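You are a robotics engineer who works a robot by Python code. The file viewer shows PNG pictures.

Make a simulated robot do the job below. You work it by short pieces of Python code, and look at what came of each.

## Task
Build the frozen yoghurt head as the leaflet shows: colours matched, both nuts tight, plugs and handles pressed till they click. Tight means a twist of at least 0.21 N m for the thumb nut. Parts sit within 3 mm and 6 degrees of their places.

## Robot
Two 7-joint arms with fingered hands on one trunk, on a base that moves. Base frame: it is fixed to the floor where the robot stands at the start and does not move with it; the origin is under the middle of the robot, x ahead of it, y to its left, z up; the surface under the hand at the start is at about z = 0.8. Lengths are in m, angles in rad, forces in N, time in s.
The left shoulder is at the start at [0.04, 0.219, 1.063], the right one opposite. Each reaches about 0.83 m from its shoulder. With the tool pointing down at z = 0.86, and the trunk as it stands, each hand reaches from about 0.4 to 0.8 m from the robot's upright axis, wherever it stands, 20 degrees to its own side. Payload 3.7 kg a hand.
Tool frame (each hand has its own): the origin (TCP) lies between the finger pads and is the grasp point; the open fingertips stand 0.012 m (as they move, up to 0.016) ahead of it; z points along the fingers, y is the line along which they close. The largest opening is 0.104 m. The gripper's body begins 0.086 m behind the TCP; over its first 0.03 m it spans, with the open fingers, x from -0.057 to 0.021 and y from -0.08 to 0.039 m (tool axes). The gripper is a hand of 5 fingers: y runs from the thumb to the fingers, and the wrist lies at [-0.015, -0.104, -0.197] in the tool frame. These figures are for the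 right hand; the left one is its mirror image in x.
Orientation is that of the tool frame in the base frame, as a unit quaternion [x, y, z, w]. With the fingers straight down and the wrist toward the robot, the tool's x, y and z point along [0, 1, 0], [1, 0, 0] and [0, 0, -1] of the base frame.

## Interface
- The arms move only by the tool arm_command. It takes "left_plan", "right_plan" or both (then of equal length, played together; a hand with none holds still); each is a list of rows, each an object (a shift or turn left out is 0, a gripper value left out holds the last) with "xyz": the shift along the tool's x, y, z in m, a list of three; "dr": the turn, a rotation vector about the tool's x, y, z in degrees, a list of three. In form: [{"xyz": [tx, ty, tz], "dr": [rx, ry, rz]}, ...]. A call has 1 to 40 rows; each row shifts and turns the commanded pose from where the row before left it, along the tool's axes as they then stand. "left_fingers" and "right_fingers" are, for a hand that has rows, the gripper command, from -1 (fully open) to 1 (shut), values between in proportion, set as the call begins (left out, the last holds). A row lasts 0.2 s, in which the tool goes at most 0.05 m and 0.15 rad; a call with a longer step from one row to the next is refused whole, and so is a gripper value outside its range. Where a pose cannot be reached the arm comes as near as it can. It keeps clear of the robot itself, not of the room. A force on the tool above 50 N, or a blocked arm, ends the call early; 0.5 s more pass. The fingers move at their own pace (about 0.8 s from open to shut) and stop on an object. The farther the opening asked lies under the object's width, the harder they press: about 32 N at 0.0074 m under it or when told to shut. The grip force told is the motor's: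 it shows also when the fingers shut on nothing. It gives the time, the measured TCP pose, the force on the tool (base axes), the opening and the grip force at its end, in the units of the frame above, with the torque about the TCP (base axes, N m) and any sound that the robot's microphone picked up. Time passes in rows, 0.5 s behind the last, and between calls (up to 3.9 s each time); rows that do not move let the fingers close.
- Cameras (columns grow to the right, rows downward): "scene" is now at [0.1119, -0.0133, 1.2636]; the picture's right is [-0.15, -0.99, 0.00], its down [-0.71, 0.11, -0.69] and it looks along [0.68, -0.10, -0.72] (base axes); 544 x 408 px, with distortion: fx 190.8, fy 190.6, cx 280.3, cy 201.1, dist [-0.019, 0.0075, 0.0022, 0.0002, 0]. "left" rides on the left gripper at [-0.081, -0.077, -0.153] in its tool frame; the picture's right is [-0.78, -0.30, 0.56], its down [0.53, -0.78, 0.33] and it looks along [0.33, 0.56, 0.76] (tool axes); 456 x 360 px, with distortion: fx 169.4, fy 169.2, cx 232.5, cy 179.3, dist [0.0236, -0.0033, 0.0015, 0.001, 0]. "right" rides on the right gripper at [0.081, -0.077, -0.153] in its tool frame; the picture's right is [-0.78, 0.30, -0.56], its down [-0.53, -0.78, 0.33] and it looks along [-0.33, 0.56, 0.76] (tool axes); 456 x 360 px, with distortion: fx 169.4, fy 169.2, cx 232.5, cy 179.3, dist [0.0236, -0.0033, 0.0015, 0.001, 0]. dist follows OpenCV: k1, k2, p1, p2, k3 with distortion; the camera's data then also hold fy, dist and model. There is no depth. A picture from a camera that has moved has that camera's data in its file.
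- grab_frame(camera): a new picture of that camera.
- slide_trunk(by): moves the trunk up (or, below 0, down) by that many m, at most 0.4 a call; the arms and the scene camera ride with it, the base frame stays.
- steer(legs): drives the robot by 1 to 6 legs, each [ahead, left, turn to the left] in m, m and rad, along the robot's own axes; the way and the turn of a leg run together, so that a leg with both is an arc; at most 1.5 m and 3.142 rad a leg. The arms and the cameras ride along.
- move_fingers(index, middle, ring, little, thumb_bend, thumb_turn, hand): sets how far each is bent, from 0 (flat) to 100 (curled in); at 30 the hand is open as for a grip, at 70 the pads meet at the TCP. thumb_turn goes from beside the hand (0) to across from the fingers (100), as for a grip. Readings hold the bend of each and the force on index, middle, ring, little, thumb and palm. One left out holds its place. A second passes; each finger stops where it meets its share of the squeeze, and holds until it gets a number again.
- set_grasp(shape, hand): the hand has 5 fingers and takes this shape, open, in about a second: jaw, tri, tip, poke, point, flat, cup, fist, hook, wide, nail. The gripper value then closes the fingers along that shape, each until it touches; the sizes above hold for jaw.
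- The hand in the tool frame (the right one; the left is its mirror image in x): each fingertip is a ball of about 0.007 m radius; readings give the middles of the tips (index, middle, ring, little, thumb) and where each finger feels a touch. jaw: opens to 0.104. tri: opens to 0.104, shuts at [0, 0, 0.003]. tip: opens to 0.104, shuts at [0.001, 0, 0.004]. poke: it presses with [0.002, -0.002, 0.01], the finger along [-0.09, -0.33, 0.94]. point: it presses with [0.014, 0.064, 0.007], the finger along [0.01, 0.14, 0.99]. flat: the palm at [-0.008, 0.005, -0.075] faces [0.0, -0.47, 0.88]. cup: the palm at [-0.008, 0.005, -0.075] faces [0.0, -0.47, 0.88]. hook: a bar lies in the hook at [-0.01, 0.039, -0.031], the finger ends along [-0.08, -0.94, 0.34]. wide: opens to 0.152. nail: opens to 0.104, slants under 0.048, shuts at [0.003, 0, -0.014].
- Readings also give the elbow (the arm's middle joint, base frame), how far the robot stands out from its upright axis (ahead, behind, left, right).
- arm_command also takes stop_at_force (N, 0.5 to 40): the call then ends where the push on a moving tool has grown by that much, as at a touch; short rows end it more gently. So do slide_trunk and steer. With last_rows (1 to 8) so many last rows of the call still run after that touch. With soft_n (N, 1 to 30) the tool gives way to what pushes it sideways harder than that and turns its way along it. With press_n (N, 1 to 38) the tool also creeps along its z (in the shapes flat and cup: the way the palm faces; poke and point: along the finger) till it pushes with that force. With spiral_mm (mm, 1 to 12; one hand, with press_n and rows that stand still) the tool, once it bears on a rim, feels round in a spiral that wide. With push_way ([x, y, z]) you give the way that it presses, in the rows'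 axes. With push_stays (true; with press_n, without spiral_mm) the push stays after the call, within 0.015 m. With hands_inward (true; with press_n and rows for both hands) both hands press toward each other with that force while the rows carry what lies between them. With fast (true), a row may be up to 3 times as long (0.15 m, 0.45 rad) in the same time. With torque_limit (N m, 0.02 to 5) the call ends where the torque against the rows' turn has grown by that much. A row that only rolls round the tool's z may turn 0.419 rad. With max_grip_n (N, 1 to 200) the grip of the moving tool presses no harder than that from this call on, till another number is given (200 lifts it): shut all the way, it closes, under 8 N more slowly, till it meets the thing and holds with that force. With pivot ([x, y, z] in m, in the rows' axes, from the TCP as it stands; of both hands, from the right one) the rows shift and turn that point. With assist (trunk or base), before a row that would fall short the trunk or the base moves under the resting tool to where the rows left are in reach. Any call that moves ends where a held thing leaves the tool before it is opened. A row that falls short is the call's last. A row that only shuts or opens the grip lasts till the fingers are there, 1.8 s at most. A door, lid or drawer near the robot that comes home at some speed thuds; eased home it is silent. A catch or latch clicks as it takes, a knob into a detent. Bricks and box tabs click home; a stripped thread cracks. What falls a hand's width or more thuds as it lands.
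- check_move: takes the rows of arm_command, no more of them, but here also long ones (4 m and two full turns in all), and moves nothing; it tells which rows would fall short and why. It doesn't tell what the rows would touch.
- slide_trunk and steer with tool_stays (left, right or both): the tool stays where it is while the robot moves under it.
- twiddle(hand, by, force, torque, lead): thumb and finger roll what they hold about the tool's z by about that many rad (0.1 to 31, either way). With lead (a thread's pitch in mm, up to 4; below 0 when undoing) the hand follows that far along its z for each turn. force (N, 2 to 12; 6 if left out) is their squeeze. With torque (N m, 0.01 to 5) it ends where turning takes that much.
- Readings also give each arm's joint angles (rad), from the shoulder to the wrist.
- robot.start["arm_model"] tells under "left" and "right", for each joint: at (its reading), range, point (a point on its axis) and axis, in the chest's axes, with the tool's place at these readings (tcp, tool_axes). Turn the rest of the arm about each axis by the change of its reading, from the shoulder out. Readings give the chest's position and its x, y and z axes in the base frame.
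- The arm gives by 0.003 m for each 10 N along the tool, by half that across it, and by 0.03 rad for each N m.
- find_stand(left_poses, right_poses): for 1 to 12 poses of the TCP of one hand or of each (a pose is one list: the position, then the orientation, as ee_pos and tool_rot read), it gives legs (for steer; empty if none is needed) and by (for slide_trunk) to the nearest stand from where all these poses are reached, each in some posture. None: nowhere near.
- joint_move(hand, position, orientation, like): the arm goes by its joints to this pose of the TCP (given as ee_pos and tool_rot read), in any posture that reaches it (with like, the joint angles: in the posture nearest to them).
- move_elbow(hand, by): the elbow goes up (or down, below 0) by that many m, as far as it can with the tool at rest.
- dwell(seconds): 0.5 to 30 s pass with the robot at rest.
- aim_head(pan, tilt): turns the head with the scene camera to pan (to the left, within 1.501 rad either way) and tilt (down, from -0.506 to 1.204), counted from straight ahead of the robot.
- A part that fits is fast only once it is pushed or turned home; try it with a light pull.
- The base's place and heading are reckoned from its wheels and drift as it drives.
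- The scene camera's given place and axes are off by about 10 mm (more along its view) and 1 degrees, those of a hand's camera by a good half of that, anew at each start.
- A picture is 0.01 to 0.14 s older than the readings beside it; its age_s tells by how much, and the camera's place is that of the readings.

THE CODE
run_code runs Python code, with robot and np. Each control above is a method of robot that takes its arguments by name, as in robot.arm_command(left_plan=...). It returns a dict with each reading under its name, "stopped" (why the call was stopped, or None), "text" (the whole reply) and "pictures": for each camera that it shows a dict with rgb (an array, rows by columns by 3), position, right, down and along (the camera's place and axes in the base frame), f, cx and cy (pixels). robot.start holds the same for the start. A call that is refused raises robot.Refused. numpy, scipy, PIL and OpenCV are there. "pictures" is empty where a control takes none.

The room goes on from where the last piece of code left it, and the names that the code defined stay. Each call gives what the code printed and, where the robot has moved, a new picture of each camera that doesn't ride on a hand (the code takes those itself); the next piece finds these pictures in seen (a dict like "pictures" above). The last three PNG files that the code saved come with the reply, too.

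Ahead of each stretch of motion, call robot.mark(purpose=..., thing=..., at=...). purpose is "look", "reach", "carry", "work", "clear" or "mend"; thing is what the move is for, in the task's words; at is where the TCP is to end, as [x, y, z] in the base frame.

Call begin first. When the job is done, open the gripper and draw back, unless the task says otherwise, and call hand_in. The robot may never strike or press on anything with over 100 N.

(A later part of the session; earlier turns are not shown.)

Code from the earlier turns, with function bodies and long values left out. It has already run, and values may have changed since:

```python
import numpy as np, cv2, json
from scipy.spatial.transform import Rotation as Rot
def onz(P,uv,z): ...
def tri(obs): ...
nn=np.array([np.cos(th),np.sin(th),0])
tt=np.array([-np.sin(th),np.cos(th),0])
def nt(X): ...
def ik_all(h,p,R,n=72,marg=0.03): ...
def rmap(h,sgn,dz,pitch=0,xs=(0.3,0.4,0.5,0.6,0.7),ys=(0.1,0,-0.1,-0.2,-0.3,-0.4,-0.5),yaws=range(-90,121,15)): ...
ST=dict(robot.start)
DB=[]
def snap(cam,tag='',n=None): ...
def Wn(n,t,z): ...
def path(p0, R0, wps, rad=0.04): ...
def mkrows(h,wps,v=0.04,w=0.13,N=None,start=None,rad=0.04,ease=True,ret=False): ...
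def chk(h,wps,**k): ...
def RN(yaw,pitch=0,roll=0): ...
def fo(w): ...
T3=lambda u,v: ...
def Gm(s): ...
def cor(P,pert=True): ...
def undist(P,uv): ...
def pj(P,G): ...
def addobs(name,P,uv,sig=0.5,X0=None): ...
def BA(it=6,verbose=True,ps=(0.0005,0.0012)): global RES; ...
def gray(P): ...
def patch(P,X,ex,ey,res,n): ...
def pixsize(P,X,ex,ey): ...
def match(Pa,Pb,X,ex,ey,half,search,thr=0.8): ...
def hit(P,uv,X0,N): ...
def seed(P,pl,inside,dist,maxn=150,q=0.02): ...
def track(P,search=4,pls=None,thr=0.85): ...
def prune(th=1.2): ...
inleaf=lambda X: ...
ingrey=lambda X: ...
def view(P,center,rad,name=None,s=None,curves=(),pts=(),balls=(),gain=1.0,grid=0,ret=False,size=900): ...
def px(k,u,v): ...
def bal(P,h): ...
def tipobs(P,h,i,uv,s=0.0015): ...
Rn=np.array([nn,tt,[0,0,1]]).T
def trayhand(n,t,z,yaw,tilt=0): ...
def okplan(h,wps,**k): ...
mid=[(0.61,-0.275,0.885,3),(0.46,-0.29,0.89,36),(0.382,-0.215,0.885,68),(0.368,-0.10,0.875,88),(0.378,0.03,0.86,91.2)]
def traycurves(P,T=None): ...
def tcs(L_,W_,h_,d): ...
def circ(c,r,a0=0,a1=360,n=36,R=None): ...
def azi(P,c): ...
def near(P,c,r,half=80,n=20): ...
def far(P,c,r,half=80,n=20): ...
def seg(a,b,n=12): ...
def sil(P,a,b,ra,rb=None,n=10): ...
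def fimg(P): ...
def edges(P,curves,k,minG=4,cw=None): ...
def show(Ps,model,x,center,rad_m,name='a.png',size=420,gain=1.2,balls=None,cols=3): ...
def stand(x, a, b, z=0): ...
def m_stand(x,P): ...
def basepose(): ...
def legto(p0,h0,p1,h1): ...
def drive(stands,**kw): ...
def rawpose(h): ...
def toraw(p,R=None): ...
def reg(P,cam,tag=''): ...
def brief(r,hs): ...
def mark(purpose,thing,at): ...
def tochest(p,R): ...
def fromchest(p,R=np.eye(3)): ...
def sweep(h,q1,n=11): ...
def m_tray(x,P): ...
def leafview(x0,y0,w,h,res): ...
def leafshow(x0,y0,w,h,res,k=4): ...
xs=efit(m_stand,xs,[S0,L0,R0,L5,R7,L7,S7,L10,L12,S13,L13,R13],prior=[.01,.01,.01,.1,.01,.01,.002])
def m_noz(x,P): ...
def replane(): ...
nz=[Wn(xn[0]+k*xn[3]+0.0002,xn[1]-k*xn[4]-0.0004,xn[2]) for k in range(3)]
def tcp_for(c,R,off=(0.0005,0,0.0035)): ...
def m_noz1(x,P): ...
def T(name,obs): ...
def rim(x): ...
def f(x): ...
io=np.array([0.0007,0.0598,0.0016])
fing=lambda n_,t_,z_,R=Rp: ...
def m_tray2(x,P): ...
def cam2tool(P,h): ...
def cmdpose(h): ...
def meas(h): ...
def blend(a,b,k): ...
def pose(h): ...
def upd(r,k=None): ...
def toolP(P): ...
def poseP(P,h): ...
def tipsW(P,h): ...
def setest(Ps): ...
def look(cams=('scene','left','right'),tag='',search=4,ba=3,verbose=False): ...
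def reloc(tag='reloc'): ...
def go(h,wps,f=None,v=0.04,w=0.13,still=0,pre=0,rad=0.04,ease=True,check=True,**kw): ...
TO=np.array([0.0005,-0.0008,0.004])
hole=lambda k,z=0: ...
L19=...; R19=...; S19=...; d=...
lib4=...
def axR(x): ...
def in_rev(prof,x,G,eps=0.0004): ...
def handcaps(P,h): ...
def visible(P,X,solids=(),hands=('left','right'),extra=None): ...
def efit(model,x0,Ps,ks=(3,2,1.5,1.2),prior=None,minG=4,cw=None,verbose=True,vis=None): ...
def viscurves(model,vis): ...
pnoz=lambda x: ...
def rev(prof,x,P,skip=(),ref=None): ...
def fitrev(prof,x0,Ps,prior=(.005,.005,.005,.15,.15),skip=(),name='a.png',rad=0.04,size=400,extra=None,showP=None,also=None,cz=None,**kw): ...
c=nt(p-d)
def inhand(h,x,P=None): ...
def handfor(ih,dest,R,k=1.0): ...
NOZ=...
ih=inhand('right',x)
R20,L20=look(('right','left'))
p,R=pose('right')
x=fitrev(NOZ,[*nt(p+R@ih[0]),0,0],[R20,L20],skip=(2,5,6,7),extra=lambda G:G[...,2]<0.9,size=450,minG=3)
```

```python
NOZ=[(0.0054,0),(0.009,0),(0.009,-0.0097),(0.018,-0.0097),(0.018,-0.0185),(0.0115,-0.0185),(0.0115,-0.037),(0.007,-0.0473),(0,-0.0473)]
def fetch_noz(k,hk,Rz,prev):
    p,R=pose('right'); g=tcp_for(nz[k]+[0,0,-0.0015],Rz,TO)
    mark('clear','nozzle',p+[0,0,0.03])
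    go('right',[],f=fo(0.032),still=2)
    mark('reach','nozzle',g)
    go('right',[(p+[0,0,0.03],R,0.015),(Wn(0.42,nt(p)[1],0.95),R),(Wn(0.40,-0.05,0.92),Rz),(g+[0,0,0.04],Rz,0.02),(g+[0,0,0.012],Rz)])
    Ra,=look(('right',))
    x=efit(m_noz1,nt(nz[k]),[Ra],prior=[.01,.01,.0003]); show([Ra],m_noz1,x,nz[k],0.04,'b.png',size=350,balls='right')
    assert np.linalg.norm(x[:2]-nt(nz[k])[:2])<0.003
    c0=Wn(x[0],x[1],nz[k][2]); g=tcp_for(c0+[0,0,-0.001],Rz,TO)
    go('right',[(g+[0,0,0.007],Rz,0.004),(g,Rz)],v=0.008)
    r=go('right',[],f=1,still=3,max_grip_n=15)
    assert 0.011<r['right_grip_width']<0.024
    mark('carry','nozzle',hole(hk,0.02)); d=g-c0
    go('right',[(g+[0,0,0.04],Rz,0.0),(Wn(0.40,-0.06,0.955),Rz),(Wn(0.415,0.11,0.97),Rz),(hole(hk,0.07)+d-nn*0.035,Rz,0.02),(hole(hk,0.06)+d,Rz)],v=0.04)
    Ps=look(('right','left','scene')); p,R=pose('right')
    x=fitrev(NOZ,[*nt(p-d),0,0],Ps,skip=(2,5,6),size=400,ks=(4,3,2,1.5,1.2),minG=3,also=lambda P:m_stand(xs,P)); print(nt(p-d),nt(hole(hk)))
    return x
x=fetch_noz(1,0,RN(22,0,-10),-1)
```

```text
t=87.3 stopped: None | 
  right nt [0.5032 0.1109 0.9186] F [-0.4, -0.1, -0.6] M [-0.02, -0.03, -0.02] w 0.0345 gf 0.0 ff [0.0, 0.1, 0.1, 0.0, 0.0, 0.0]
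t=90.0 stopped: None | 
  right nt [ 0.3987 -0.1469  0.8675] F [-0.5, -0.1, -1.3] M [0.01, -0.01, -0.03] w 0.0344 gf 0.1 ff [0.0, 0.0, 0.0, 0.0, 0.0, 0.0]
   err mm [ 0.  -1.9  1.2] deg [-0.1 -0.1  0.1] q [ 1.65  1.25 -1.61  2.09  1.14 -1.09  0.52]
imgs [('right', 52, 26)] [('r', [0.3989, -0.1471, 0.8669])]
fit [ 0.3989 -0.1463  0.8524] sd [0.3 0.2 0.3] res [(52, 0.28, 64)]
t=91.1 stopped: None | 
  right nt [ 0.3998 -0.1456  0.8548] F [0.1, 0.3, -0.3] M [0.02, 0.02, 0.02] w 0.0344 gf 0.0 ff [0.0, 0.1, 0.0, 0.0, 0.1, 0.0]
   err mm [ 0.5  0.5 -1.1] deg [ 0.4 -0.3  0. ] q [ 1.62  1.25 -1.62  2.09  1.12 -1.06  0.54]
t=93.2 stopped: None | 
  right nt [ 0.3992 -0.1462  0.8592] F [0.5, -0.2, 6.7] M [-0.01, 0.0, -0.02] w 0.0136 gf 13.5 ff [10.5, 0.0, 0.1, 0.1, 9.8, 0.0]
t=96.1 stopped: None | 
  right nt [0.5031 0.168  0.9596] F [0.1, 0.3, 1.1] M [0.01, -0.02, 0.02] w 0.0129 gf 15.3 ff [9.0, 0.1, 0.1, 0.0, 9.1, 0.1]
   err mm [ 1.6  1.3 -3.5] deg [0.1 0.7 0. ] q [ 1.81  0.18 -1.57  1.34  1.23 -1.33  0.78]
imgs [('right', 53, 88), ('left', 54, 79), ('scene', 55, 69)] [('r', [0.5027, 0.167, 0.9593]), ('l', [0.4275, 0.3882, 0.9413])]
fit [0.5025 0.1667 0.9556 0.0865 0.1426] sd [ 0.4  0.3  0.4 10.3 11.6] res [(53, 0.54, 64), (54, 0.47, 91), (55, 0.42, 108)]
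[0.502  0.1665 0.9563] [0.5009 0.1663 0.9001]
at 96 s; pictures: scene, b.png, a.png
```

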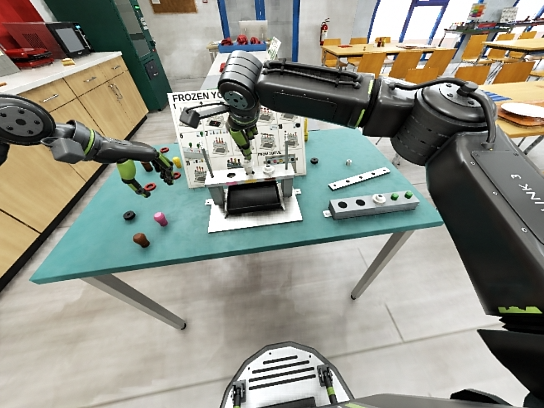

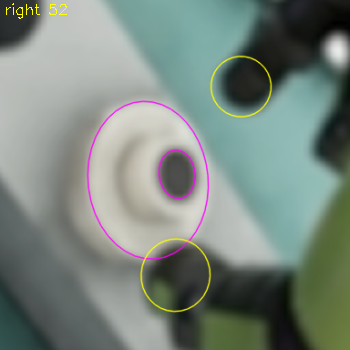

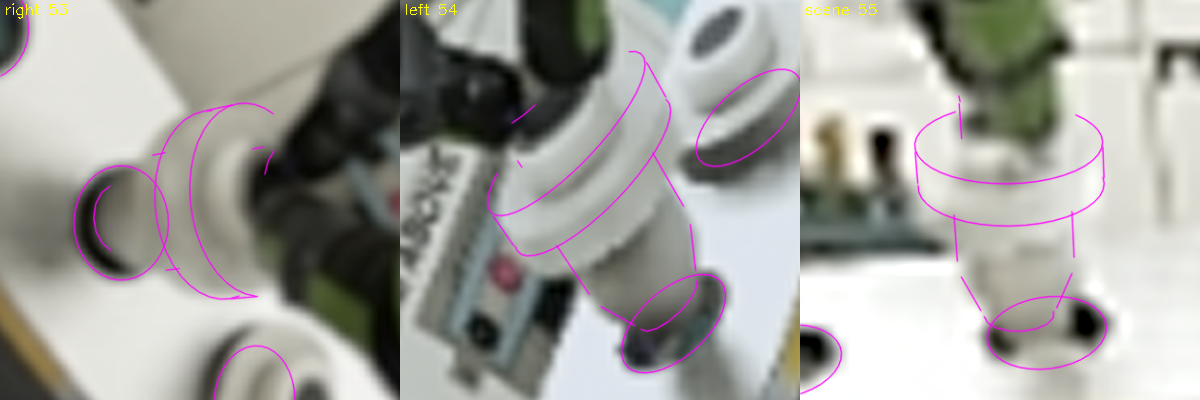

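```python
Ps=DB[-3:]; print(ST['right_fingertips'])
x=fitrev(NOZ,[0.5025,0.166,0.9485,0,0.03],Ps,skip=(2,5,6),size=480,ks=(4,3,2,1.5,1.2),minG=3,extra=lambda G:G[...,2]<0.9)
print(nt(tipsW(Ps[0],'right')[[0,4]]))
```

```text
[[0.0009, 0.0082, 0.0021], [-0.0094, -0.0024, -0.059], [-0.0244, -0.0041, -0.0654], [-0.0369, -0.0049, -0.0697], [0.0003, -0.0086, 0.0008]]
fit [ 0.5004  0.1687  0.952  -0.0025  0.0483] sd [0.3 0.2 0.3 8.2 8.1] res [(53, 0.4, 76), (54, 0.19, 121), (55, 0.34, 116)]
[[0.51   0.1703 0.957 ]
 [0.4945 0.1637 0.9586]]
at 96 s; pictures: a.png
```

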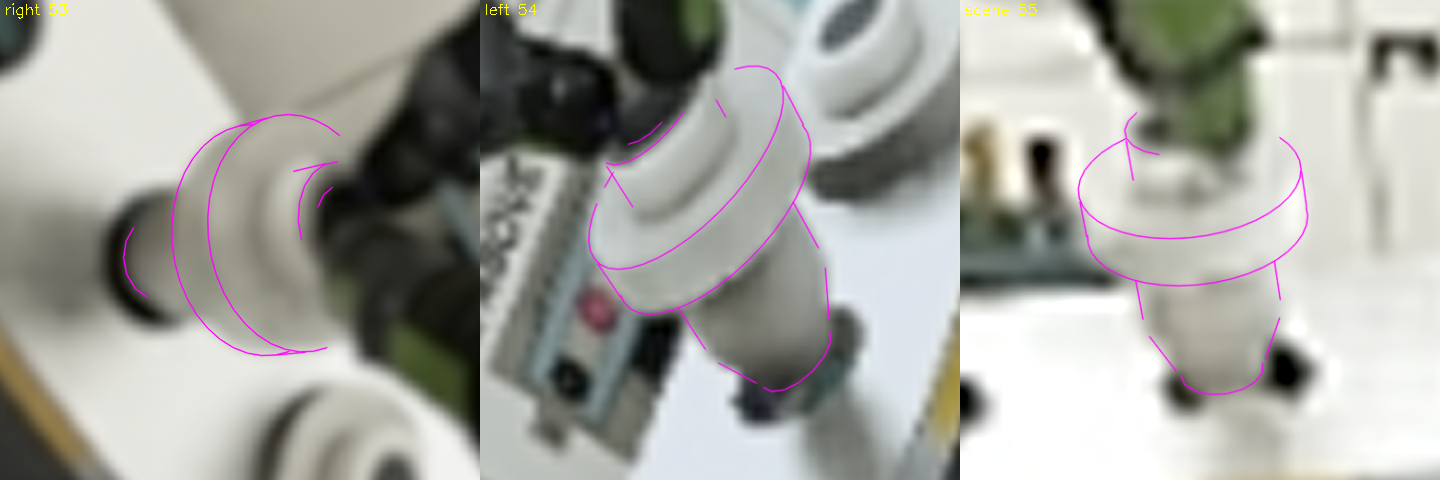

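```python
def seat_noz(x,hk):
    ih=inhand('right',x); R=pose('right')[1]; z0=min(x[2]-xs[2],0.054)-0.003
    r=go('right',[(*handfor(ih,hole(hk,z0),R),0.003),handfor(ih,hole(hk,0.017),R)],v=0.008,w=0.04,stop_at_force=4)
    Ps=look(('right','left')); p,R=pose('right'); print('top by hand',nt(p+R@ih[0]))
    return fitrev(NOZ,[*nt(p+R@ih[0]),0,0],Ps,skip=(2,5,6,7),extra=lambda G:G[...,2]<0.9,size=400,minG=3)
x=seat_noz(x,0)
```

```text
t=98.5 stopped: stopped in row 7 (right hand): the force on the tool changed by as much as was asked; the commanded pose now lies on the row's line, as far along as the tool got | 
  right nt [0.5032 0.1655 0.9255] F [0.0, -1.1, 2.3] M [0.0, 0.04, -0.01] w 0.0128 gf 15.0 ff [9.1, 0.0, 0.0, 0.0, 9.6, 0.1]
   err mm [0.4 0.9 1. ] deg [-0.  -0.  -0.2] q [ 1.76  0.21 -1.6   1.42  1.12 -1.28  0.86]
imgs [('right', 56, 87), ('left', 57, 80)] [('r', [0.5027, 0.1656, 0.9262]), ('l', [0.4276, 0.3884, 0.9413])]
top by hand [0.5008 0.1673 0.9188]
fit [ 0.5005  0.1674  0.9199 -0.007  -0.0126] sd [ 0.4  0.4  0.5 19.6 20.6] res [(56, 0.23, 72), (57, 0.19, 79)]
at 99 s; pictures: scene, a.png
```

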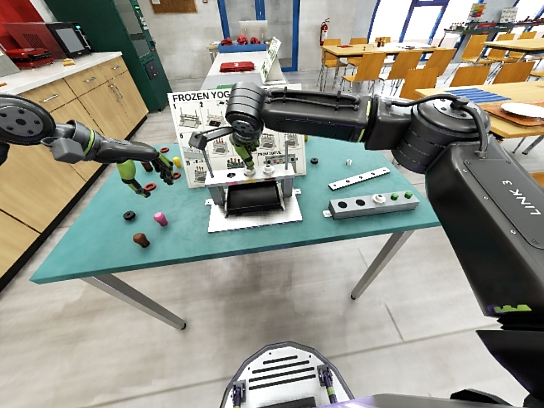

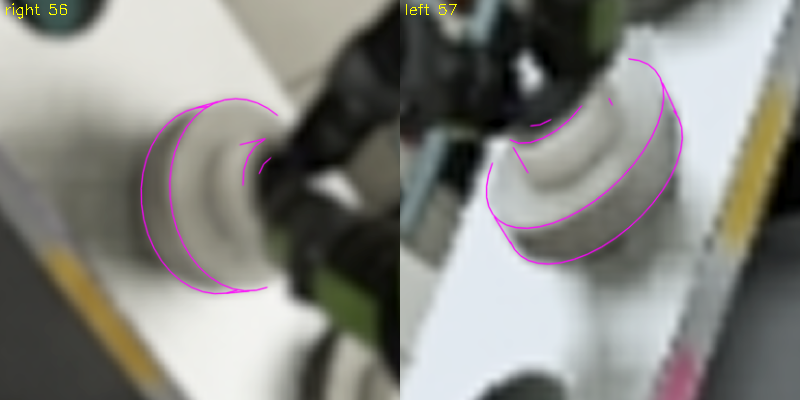

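```python
def fetch_noz(k,hk,Rz,Rz2):
    p,R=pose('right'); g=tcp_for(nz[k]+[0,0,-0.0033],Rz,TO)
    mark('clear','nozzle',p+[0,0,0.03])
    go('right',[],f=fo(0.032),still=2)
    mark('reach','nozzle',g)
    go('right',[(p+[0,0,0.03],R,0.015),(Wn(0.42,nt(p)[1]-0.04,0.955),R),(Wn(0.40,-0.08,0.92),Rz),(g+[0,0,0.04],Rz,0.02),(g+[0,0,0.014],Rz)])
    Ra,=look(('right',))
    x=efit(m_noz1,nt(nz[k]),[Ra],prior=[.01,.01,.0003]); show([Ra],m_noz1,x,nz[k],0.04,'b.png',size=350,balls='right')
    assert np.linalg.norm(x[:2]-nt(nz[k])[:2])<0.003
    c0=Wn(x[0],x[1],nz[k][2]); g=tcp_for(c0+[0,0,-0.0033],Rz,TO)
    go('right',[(g+[0,0,0.007],Rz,0.004),(g,Rz)],v=0.008)
    r=go('right',[],f=1,still=3,max_grip_n=15); print(r['right_fingertips'])
    assert 0.011<r['right_grip_width']<0.024 and r['right_force'][2]<5
    mark('carry','nozzle',hole(hk,0.02)); d=Rz.T@(g-c0)
    go('right',[(g+[0,0,0.04],Rz,0.0),(Wn(0.40,-0.10,0.955),Rz),(Wn(0.415,0.12,0.975),Rz2),(hole(hk,0.075)+Rz2@d-nn*0.04-tt*0.01,Rz2,0.02),(hole(hk,0.062)+Rz2@d,Rz2)],v=0.04)
    Ps=look(('right','left','scene')); p,R=pose('right')
    x=fitrev(NOZ,[*nt(p-R@d),0,0],Ps,skip=(2,5,6),size=400,ks=(4,3,2,1.5,1.2),minG=3,also=lambda P:m_stand(xs,P)); print(nt(p-R@d),nt(hole(hk)))
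    return x
Ra_,Rb_=RN(15,5,-3),RN(35,5,-3)
print(okplan('right',[(Wn(0.40,-0.08,0.92),Ra_),(nz[2],Ra_),(Wn(0.40,-0.10,0.955),Ra_),(Wn(0.415,0.12,0.975),Rb_),(hole(1,0.07),Rb_),(hole(1,0.015),Rb_)]))
x=fetch_noz(2,1,Ra_,Rb_)
```

```text
every row is in reach
t=100.2 stopped: None | 
  right nt [0.503  0.1656 0.9258] F [-0.3, 0.1, 0.6] M [0.01, 0.0, 0.03] w 0.0335 gf 0.1 ff [0.0, 0.0, 0.0, 0.1, 0.0, 0.0]
t=103.9 stopped: None | 
  right nt [ 0.4006 -0.2015  0.8675] F [-0.8, -1.0, -0.4] M [-0.03, 0.02, -0.02] w 0.0337 gf 0.1 ff [0.0, 0.0, 0.0, 0.0, 0.0, 0.1]
   err mm [1.9 0.1 0.8] deg [-0.2 -0.3  0.1] q [ 1.61  1.42 -1.58  2.03  1.23 -0.93  0.46]
imgs [('right', 58, 15)] [('r', [0.4014, -0.2015, 0.868])]
fit [ 0.4    -0.2016  0.8524] sd [0.3 0.2 0.3] res [(58, 0.25, 59)]
t=105.1 stopped: None | 
  right nt [ 0.3998 -0.2018  0.8531] F [0.2, -0.3, 0.3] M [0.02, -0.02, -0.03] w 0.0337 gf 0.1 ff [0.0, 0.1, 0.0, 0.1, 0.3, 0.0]
   err mm [-1.5 -0.1 -0. ] deg [ 0.1  0.2 -0.1] q [ 1.57  1.42 -1.61  2.03  1.19 -0.88  0.48]
t=106.8 stopped: None | 
  right nt [ 0.4    -0.2011  0.8539] F [1.2, 0.0, 2.9] M [0.03, 0.02, -0.02] w 0.0187 gf 14.8 ff [12.4, 0.1, 0.0, 0.1, 12.6, 0.1]
[[0.0017, 0.0113, 0.0031], [-0.0079, -0.0029, -0.0532], [-0.0246, -0.0072, -0.061], [-0.0361, -0.0074, -0.0658], [0.0002, -0.02, 0.0014]]
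t=108.1 stopped: stopped in row 5 (right hand): the held thing left the tool; the commanded pose is now the measured one | heard: thud
  right nt [ 0.3998 -0.1546  0.9215] F [-0.1, -0.3, 0.2] M [0.01, 0.01, 0.03] w 0.0007 gf 0.0 ff [0.0, 0.0, 0.0, 0.0, 0.1, 0.1]
   err mm [-100.4 -375.   -41.3] deg [  0.    0.1 -19.9] q [ 1.7   1.31 -1.51  2.08  1.26 -1.12  0.59]
imgs [('right', 59, 42), ('left', 60, 101), ('scene', 61, 122)] [('r', [0.4001, -0.1538, 0.9229]), ('l', [0.4276, 0.3868, 0.9419])]
fit [ 0.4041 -0.1517  0.9198  0.1294  0.275 ] sd [ 0.9  0.9  1.3 20.8 18. ] res [(59, 0.35, 28), (60, None, 0), (61, 0.36, 82)]
[ 0.3996 -0.1536  0.9221] [0.4997 0.2204 0.9001]
at 108 s; pictures: scene, b.png, a.png
```

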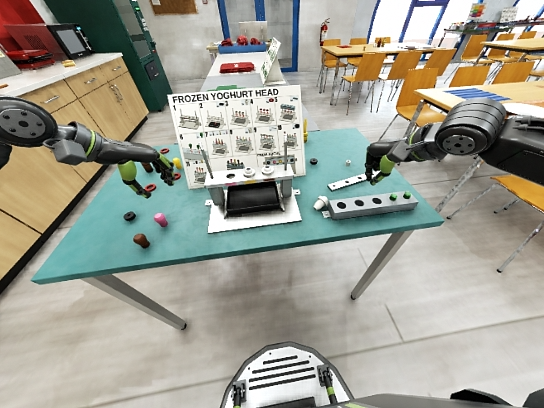

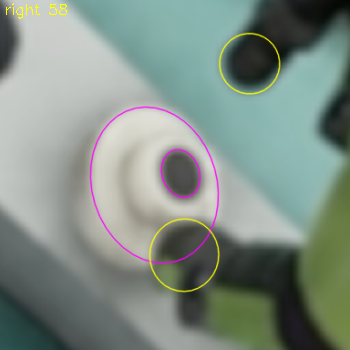

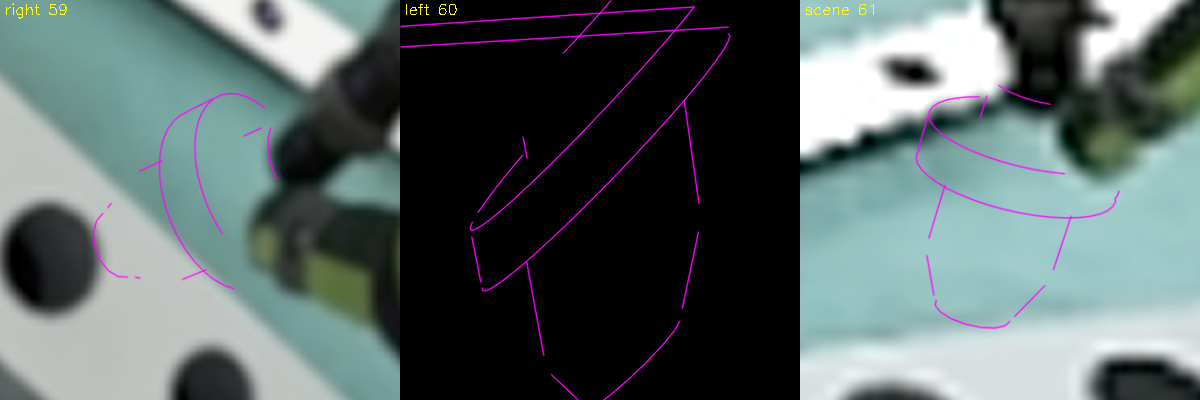

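```python
R21,L21,S21=look(('right','left','scene'))
view(S21,(322,203),25,'a.png',size=600,gain=1.1)
c=onz(cor(S21),(320,203),0.82); print(nt(c))
view(R21,c,45,'b.png',size=720); 
view(L21,c,30,'c.png',size=480)
```

```text
imgs [('right', 62, 42), ('left', 63, 103), ('scene', 64, 122)] [('r', [0.4002, -0.1536, 0.9232]), ('l', [0.4276, 0.3868, 0.9419])]
a.png img 64 x0,y0,s 297 178 12
[ 0.4261 -0.038   0.82  ]
b.png img 62 x0,y0,s 105 122 8
c.png img 63 x0,y0,s 315 -17 8
at 108 s; pictures: a.png, b.png, c.png
```

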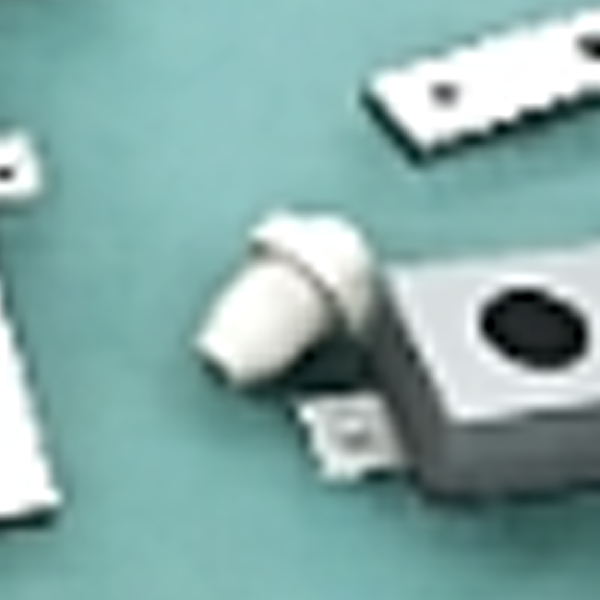

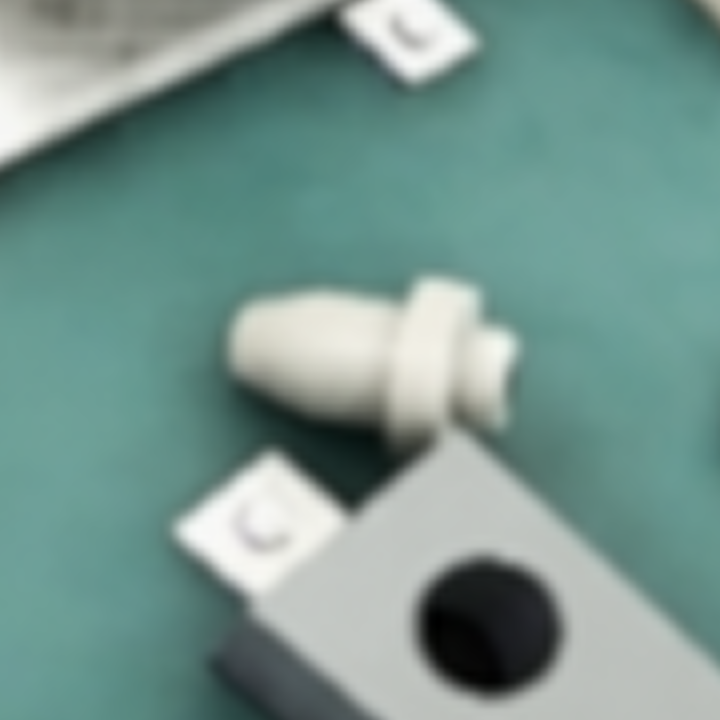

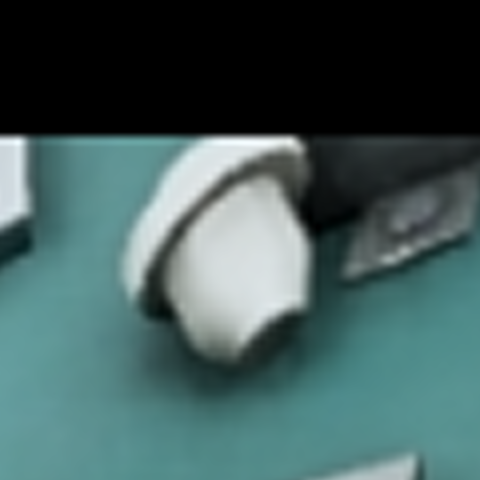

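```python
cR,cS,cL=cor(R21),cor(S21),cor(L21)
tipc=tri([(cR,px('b',238,345)),(cS,px('a',218,365)),(cL,px('c',268,342))]); print(nt(tipc[0]),tipc[1])
print('rack',nt(tri([(cR,px('b',455,424)),(cS,px('a',384,268))])[0]),nt(tri([(cR,px('b',248,603)),(cS,px('a',448,420))])[0]))
top=onz(cR,px('b',510,380),0.823); a=top-tipc[0]; print(nt(top),np.linalg.norm(a)); a/=np.linalg.norm(a); an=nt(a); c=np.cross([0,0,1],an); rv=c/np.linalg.norm(c)*np.arccos(an[2])
def rack_occ(G): L=nt(G); return (L[...,0]>0.372)&(L[...,0]<0.423)&(L[...,1]<-0.062)&(L[...,2]<0.8335)|(L[...,2]<0.80)
xl=fitrev(NOZ,[*nt(top),rv[0],rv[1]],[R21,S21,L21],skip=(2,5,6),size=450,ks=(4,3,2,1.5,1.2),minG=3,extra=rack_occ,prior=[.01,.01,.01,.3,.3])
a=axR(xl)[:,2]; print(nt(a),np.degrees(np.arctan2(nt(a)[1],nt(a)[0])),'flange',nt(Wn(*xl[:3])-a*0.014))
```

```text
[ 0.4173 -0.02    0.8084] [array([ 0.6, -0.3]), array([-0.1,  0.3]), array([ 0.2, -0.3])]
rack [ 0.4194 -0.0598  0.8375] [ 0.3724 -0.0614  0.8332]
[ 0.444 -0.058  0.823] 0.04866190227058738
fit [ 0.4412 -0.0581  0.8257  1.0541  0.6814] sd [ 0.2  0.2  0.3  9.8 11.4] res [(62, 0.31, 153), (64, 0.15, 138), (63, 0.29, 94)]
[ 0.516  -0.7983  0.3105] -57.12091182905908 flange [ 0.434  -0.0469  0.8214]
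at 108 s; pictures: a.png
```

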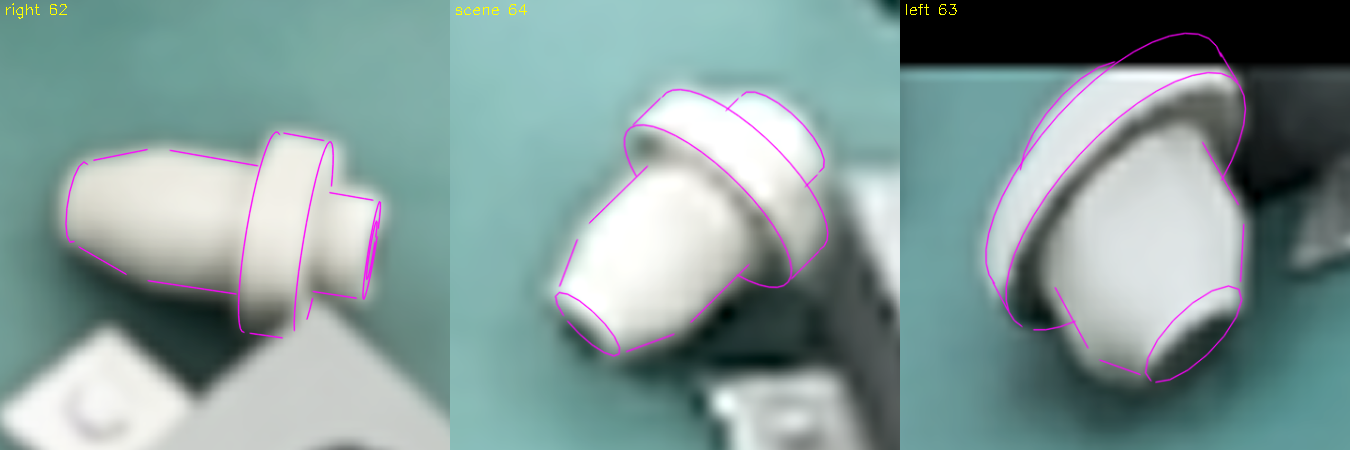

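```python
a=axR(xl)[:,2]; ah=np.r_[a[:2],0]; ah/=np.linalg.norm(ah); top=Wn(*xl[:3])
Rp=RN(30,-10,0); s0=top+ah*0.016+[0,0,0.0]; s1=top+ah*0.007-ah*0.031+[0,0,0.0]
f0,f1=s0-Rp@io,s1-Rp@io
mark('mend','nozzle',f1)
r=go('right',[(f0+[0,0,0.04],Rp,0.02),(f0,Rp,0.004),(f0-ah*0.004,Rp)],f=-1,v=0.025,pre=1)
r=go('right',[(f1,Rp)],v=0.006,stop_at_force=4)
R22,L22,S22=look(('right','left','scene'))
xl2=fitrev(NOZ,[*nt(top-ah*0.031),xl[3],xl[4]],[R22,S22,L22],skip=(2,5,6),size=450,ks=(6,4,3,2,1.5,1.2),minG=3,extra=rack_occ,prior=[.01,.01,.01,.3,.3],rad=0.05)
```

```text
t=110.8 stopped: None | 
  right nt [ 0.3982 -0.0976  0.8368] F [0.5, 0.3, 0.0] M [0.0, 0.0, -0.02] w 0.1012 gf 0.1 ff [0.1, 0.0, 0.0, 0.1, 0.0, 0.0]
   err mm [ 1.7  1.  -1.8] deg [ 0.  -0.1 -0. ] q [ 1.56  1.07 -1.57  1.9   1.4  -1.12  0.35]
t=112.8 stopped: None | 
  right nt [ 0.3774 -0.0681  0.8381] F [-0.2, -0.2, 0.3] M [0.01, 0.02, -0.01] w 0.1012 gf 0.1 ff [0.1, 0.0, 0.0, 0.0, 0.0, 0.0]
   err mm [-0.8 -0.5  0.7] deg [-0.1 -0.1 -0. ] q [ 1.56  1.05 -1.56  2.    1.35 -1.15  0.49]
imgs [('right', 65, 27), ('left', 66, 103), ('scene', 67, 126)] [('r', [0.3774, -0.0684, 0.8383]), ('l', [0.4274, 0.3875, 0.9415])]
fit [ 0.4248 -0.0352  0.8241  1.2347  0.417 ] sd [ 0.2  0.2  0.3  9.5 11.8] res [(65, 0.33, 134), (67, 0.22, 135), (66, 0.3, 121)]
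at 113 s; pictures: scene, a.png
```

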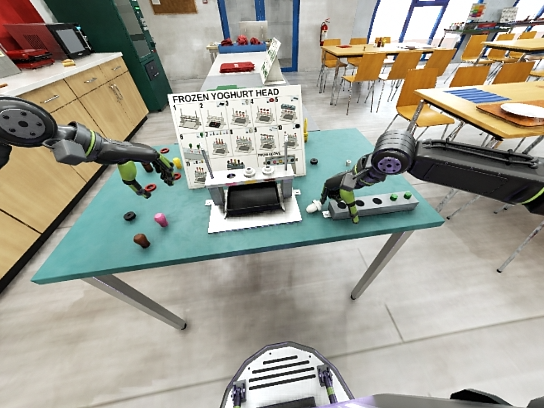

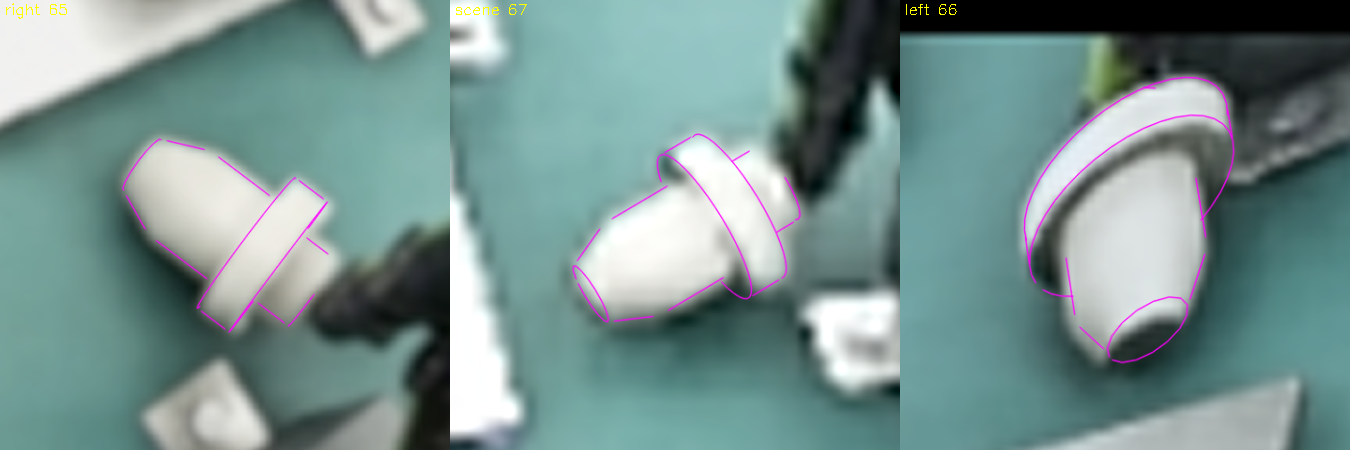

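```python
a=axR(xl2)[:,2]; an=nt(a); az=np.degrees(np.arctan2(an[1],an[0])); el=np.degrees(np.arcsin(an[2])); fc=Wn(*xl2[:3])-a*0.014; print(az,el,nt(fc))
Rf=RN(az+90,0,30); TO2=np.array([0.0003,-0.001,0.0033]); g=tcp_for(fc,Rf,TO2); Ru=RN(20,0,30-(90-el)); rk=Wn(0.3970,-0.0914,0.8523)
print(okplan('right',[(g+[0,0,0.04],Rf),(g,Rf),(g+[0,0,0.06],Rf),(rk+[0,0,0.05],Ru),(rk-[0,0,0.012],Ru),(rk-[0,0,0.012],RN(20,0,0))]))
p,R=pose('right')
mark('mend','nozzle',g)
r=go('right',[(p-ah*-0.006+[0,0,0.03],R,0.015),(g+[0,0,0.045],Rf,0.02),(g+[0,0,0.016],Rf)],f=fo(0.056),pre=0,v=0.03)
print(r['right_fingertips'])
R23,L23,S23=look(('right','left','scene'))
xl3=fitrev(NOZ,xl2,[R23,S23,L23],skip=(2,5,6),size=400,ks=(4,3,2,1.5,1.2),minG=3,extra=rack_occ,prior=[.01,.01,.01,.3,.3],rad=0.05)
```

```text
-71.3381648219355 15.328445108438057 [ 0.4205 -0.0224  0.8204]
every row is in reach
t=114.7 stopped: None | 
  right nt [ 0.4221 -0.0236  0.8392] F [0.1, -0.1, -0.2] M [0.02, 0.01, -0.02] w 0.0553 gf 0.1 ff [0.1, 0.1, 0.1, 0.0, 0.0, 0.1]
   err mm [0.1 0.6 0.3] deg [ 0.2  0.  -0.1] q [ 1.35  1.07 -1.43  1.82  1.62 -0.74  0.54]
[[0.0001, 0.0348, 0.0037], [-0.0094, -0.0041, -0.0461], [-0.0248, -0.007, -0.0542], [-0.0359, -0.0082, -0.0616], [0.0, -0.0355, 0.0029]]
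imgs [('right', 68, 56), ('left', 69, 99), ('scene', 70, 125)] [('r', [0.4221, -0.023, 0.8385]), ('l', [0.4275, 0.3877, 0.9414])]
fit [ 0.4246 -0.0355  0.8227  1.2322  0.3833] sd [0.2 0.1 0.3 9.4 9.8] res [(68, 0.34, 148), (70, 0.19, 130), (69, 0.38, 126)]
at 115 s; pictures: scene, a.png
```

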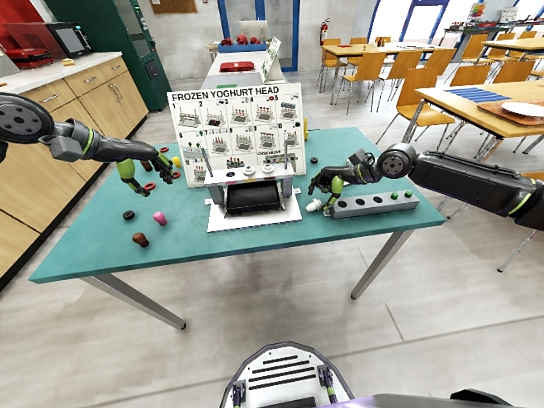

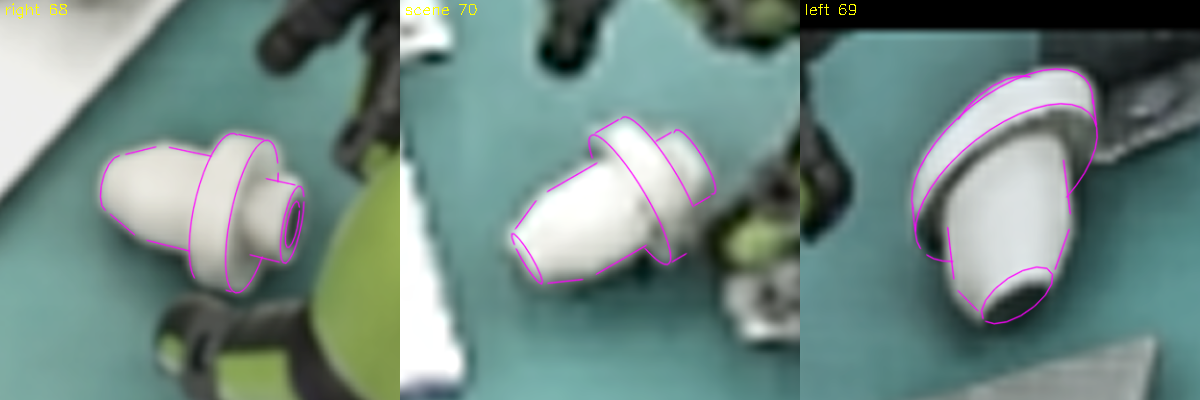

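```python
a=axR(xl3)[:,2]; fc=Wn(*xl3[:3])-a*0.014; fc[2]=0.8195; g=tcp_for(fc,Rf,TO2)
r=go('right',[(g+[0,0,0.008],Rf,0.004),(g,Rf)],v=0.008)
r=go('right',[],f=1,still=3,max_grip_n=15); print(r['right_fingertips'])
assert 0.028<r['right_grip_width']<0.04 and r['right_force'][2]<4
p,R=pose('right'); ih=(R.T@(fc+a*0.014-p),R.T@a)
w2=handfor(ih,rk+[0,0,0.043],Ru)
r=go('right',[(g+[0,0,0.05],Rf,0.02),(g+[0,0,0.075]-tt*0.02-nn*0.01,RN(20,0,-8)),w2],v=0.03,w=0.12); print(r['right_fingertips'])
Ps=look(('right','left','scene')); p,R=pose('right')
x=fitrev(NOZ,[*nt(p+R@ih[0]),0,0],Ps,skip=(2,5,6),size=400,ks=(4,3,2,1.5,1.2),minG=3,also=lambda P:[circ(rk-[0,0,0.0185],0.0122)]); print(nt(p+R@ih[0]))
```

```text
t=116.0 stopped: None | 
  right nt [ 0.4217 -0.0238  0.8221] F [0.0, -0.6, -0.6] M [0.03, 0.0, 0.03] w 0.0553 gf 0.1 ff [0.0, 0.0, 0.0, 0.0, 0.0, 0.0]
   err mm [-0.9  0.8 -0.3] deg [ 0.1 -0.1 -0. ] q [ 1.36  1.07 -1.49  1.82  1.62 -0.7   0.52]
t=117.9 stopped: None | 
  right nt [ 0.4215 -0.0236  0.8219] F [-0.6, -0.7, 0.0] M [0.0, -0.05, 0.01] w 0.031 gf 15.2 ff [13.7, 0.0, 0.0, 0.1, 13.7, 0.1]
[[-0.0003, 0.0219, 0.0035], [-0.0096, -0.0045, -0.0528], [-0.0252, -0.0076, -0.0608], [-0.0358, -0.0074, -0.0663], [-0.0004, -0.0222, 0.0031]]
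t=121.1 stopped: None | 
  right nt [ 0.3975 -0.0892  0.8836] F [-0.7, -0.1, -0.1] M [0.0, 0.0, -0.03] w 0.0315 gf 15.3 ff [13.8, 0.1, 0.0, 0.0, 13.8, 0.1]
   err mm [1.3 0.3 0.9] deg [ 0.   0.3 -0.2] q [ 1.75  0.79 -1.79  2.22  0.72 -1.69  0.82]
[[0.0011, 0.0224, 0.0041], [-0.009, -0.0024, -0.0588], [-0.0246, -0.0039, -0.0656], [-0.0365, -0.0051, -0.0697], [-0.0013, -0.0219, 0.0025]]
imgs [('right', 71, 36), ('left', 72, 98), ('scene', 73, 123)] [('r', [0.3976, -0.0896, 0.8847]), ('l', [0.4274, 0.3879, 0.9414])]
fit [ 0.399  -0.0913  0.8979 -0.0616  0.0485] sd [0.8 0.8 0.4 9.2 9.5] res [(71, 0.22, 132), (72, None, 0), (73, 0.43, 7)]
[ 0.3978 -0.0917  0.8969]
at 121 s; pictures: scene, a.png
```

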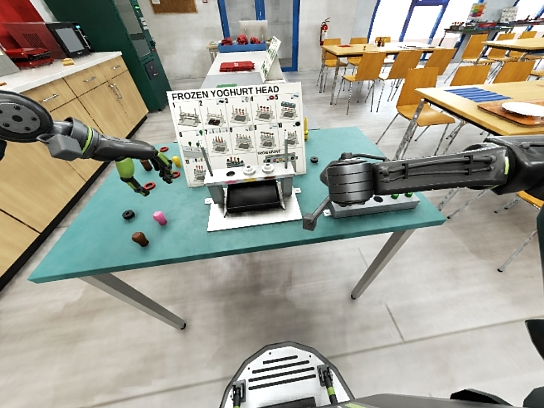

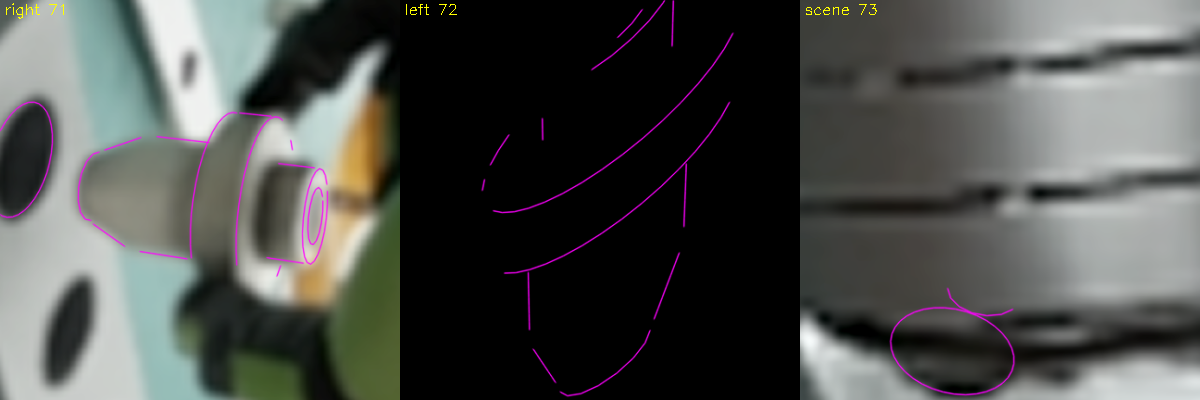

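```python
ih=inhand('right',x); R=pose('right')[1]
r=go('right',[(*handfor(ih,rk+[0,0,0.030],R),0.004),handfor(ih,rk+[0,0,0.005],R)],v=0.008,w=0.04,stop_at_force=4)
assert r['stopped'] is None
p,R=pose('right'); mid=p+R@TO2; R2_=R@Rot.from_euler('y',50,degrees=True).as_matrix()
r=go('right',[(mid-R2_@TO2,R2_)],f=1,max_grip_n=6,w=0.10,pre=2); print(r['right_fingertips'])
Ps=look(('right','left','scene'))
x=fitrev(NOZ,[*nt(rk+[0,0,0.005]),0,0],[Ps[0],Ps[2]],skip=(2,5,6,7),size=500,ks=(4,3,2,1.5,1.2),minG=3,extra=rack_occ); print(nt(tipsW(Ps[0],'right')[[0,4]]))
```

```text
t=123.5 stopped: stopped in row 7 (right hand): the force on the tool changed by as much as was asked; the commanded pose now lies on the row's line, as far along as the tool got | 
  right nt [ 0.3958 -0.0879  0.8468] F [-0.5, 0.3, 1.4] M [0.02, 0.06, -0.03] w 0.0307 gf 15.2 ff [13.6, 0.0, 0.0, 0.1, 14.7, 0.0]
   err mm [-0.5  1.   2.6] deg [-0.3  0.1 -0.1] q [ 1.65  0.81 -1.84  2.25  0.55 -1.65  0.92]
Traceback (most recent call last):
  File "code65", line 4, in <module>
    assert r['stopped'] is None
           ^^^^^^^^^^^^^^^^^^^^
AssertionError
at 123 s; pictures: scene
```

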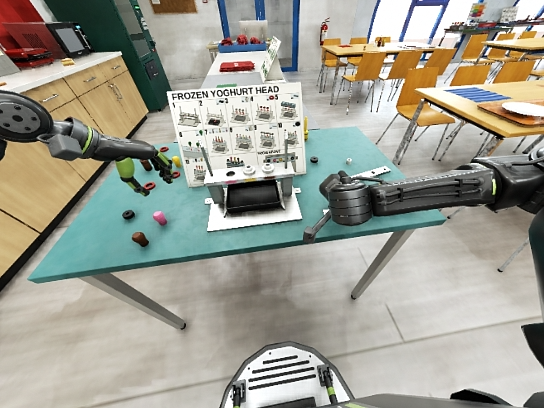

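```python
p,R=pose('right'); mid=p+R@TO2+[0,0,0.0005]; R2_=R@Rot.from_euler('y',52,degrees=True).as_matrix()
r=go('right',[(mid-R2_@TO2,R2_)],f=1,max_grip_n=6,w=0.10,pre=2); print(r['right_fingertips'])
Ps=look(('right','left','scene'))
x=fitrev(NOZ,[*nt(rk+[0,0,0.007]),0,0],[Ps[0],Ps[2]],skip=(2,5,6,7),size=500,ks=(4,3,2,1.5,1.2),minG=3,extra=rack_occ); print(nt(tipsW(Ps[0],'right')[[0,4]]))
```

```text
t=126.4 stopped: None | 
  right nt [ 0.3969 -0.0917  0.8479] F [-0.4, -0.6, -0.1] M [0.01, 0.0, 0.01] w 0.0279 gf 5.9 ff [4.7, 0.1, 0.0, 0.0, 4.8, 0.0]
   err mm [ 0.2 -2.2  0.1] deg [ 0.  -0.3  0.1] q [ 1.55  1.23 -1.58  2.03  1.35 -0.86  0.59]
[[-0.0001, 0.0215, 0.0038], [-0.009, -0.0024, -0.0588], [-0.0246, -0.0039, -0.0656], [-0.0365, -0.0051, -0.0697], [-0.0002, -0.0223, 0.0032]]
imgs [('right', 74, 34), ('left', 75, 100), ('scene', 76, 121)] [('r', [0.3968, -0.0915, 0.8478]), ('l', [0.4273, 0.3876, 0.9418])]
fit [ 0.3956 -0.0917  0.8619 -0.0604  0.0124] sd [ 0.6  0.3  0.8 20.5 20.3] res [(74, 0.46, 91), (76, 0.41, 97)]
[[ 0.4169 -0.0835  0.845 ]
 [ 0.3759 -0.0986  0.8436]]
at 126 s; pictures: scene, a.png
```

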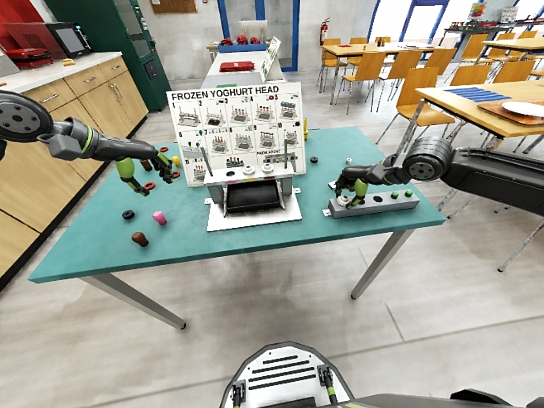

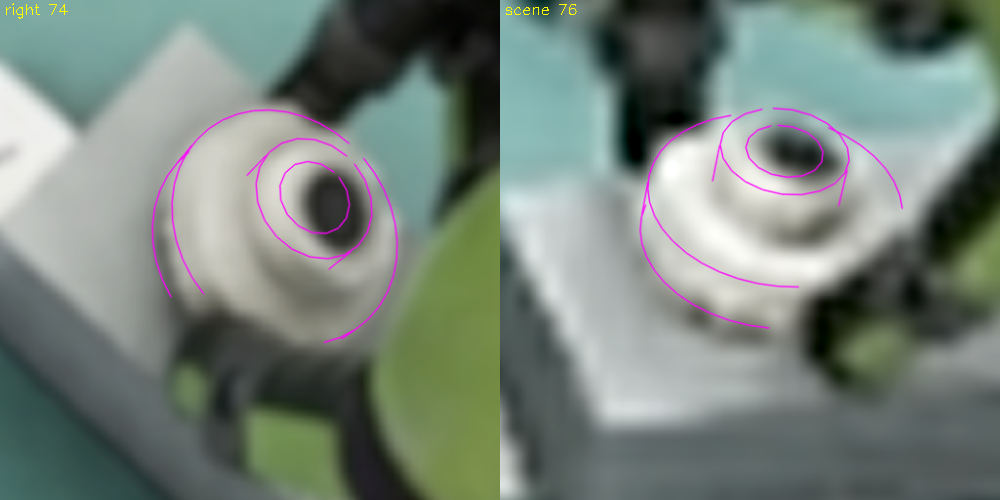

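```python
x=fitrev(NOZ,[0.397,-0.0945,0.859,0.15,0.04],[Ps[0],Ps[2]],skip=(2,5,6,7),size=400,ks=(3,2,1.5,1.2),minG=3,extra=rack_occ)
print((tipsW(Ps[0],'right')[[0,4]]-Wn(*x[:3]))@axR(x))
```

```text
fit [ 0.3979 -0.0954  0.8589  0.1752  0.0687] sd [ 0.6  0.3  0.8 19.6 26.6] res [(74, 0.63, 85), (76, 0.17, 91)]
[[ 0.02    0.0095 -0.0144]
 [-0.0209 -0.006  -0.0159]]
at 126 s; pictures: a.png
```

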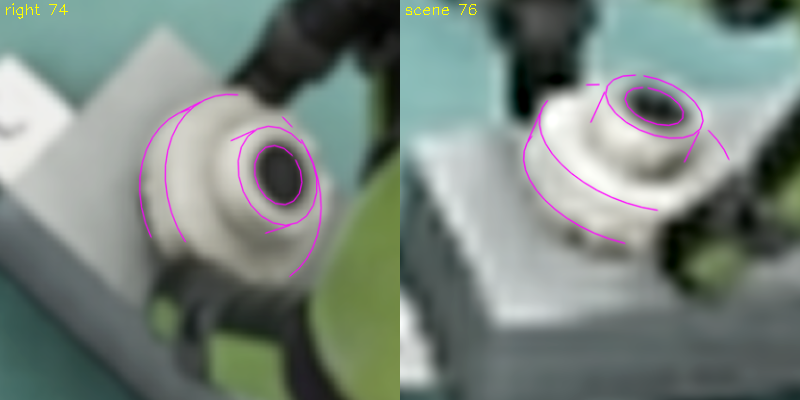

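```python
ih=inhand('right',x); R=pose('right')[1]; w0=handfor(ih,Wn(0.397,-0.0915,0.866),R); Rz=w0[1]
mark('carry','nozzle',hole(1,0.02))
Rz2=Rot.from_euler('z',3,degrees=True).as_matrix()@Rz
wp=[(*w0,0.004),(*handfor(ih,Wn(0.397,-0.0915,0.90),Rz),0.01),handfor(ih,Wn(0.40,-0.03,0.955),Rz),handfor(ih,Wn(0.415,0.12,0.975),Rz2),(*handfor(ih,hole(1,0.075)-nn*0.04-tt*0.01,Rz2),0.02),handfor(ih,hole(1,0.060),Rz2)]
print(okplan('right',wp+[handfor(ih,hole(1,0.018),Rz2)]))
r=go('right',[],f=1,max_grip_n=14,still=3)
r=go('right',wp,v=0.035); print(r['right_fingertips'])
Ps=look(('right','left','scene')); p,R=pose('right')
x=fitrev(NOZ,[*nt(p+R@ih[0]),0,0],Ps,skip=(2,5,6),size=400,ks=(4,3,2,1.5,1.2),minG=3,also=lambda P:m_stand(xs,P)); print(nt(p+R@ih[0]),nt(hole(1)))
```

```text
every row is in reach
t=127.2 stopped: None | 
  right nt [ 0.3968 -0.0921  0.8478] F [0.8, -0.6, -1.0] M [-0.03, 0.03, 0.0] w 0.0279 gf 14.0 ff [13.2, 0.1, 0.0, 0.0, 13.4, 0.0]
t=131.2 stopped: None | 
  right nt [0.4995 0.2224 0.9484] F [0.1, 1.0, 0.1] M [-0.01, -0.02, 0.0] w 0.0268 gf 14.0 ff [13.0, 0.1, 0.1, 0.0, 13.0, 0.0]
   err mm [ 0.5  0.1 -0. ] deg [0.2 0.4 0.1] q [ 1.77  0.13 -1.55  1.3   1.24 -1.19  0.85]
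[[-0.0003, 0.02, 0.0036], [-0.009, -0.0024, -0.0588], [-0.0246, -0.0039, -0.0656], [-0.0365, -0.0051, -0.0697], [-0.0002, -0.0223, 0.0032]]
imgs [('right', 77, 83), ('left', 78, 62), ('scene', 79, 50)] [('r', [0.4997, 0.2226, 0.9481]), ('l', [0.4272, 0.3885, 0.9418])]
fit [0.5012 0.2197 0.9591 0.0747 0.0088] sd [0.3 0.2 0.3 8.2 8.8] res [(77, 0.43, 85), (78, 0.27, 116), (79, 0.13, 57)]
[0.5002 0.2206 0.9598] [0.4997 0.2204 0.9001]
at 131 s; pictures: scene, a.png
```

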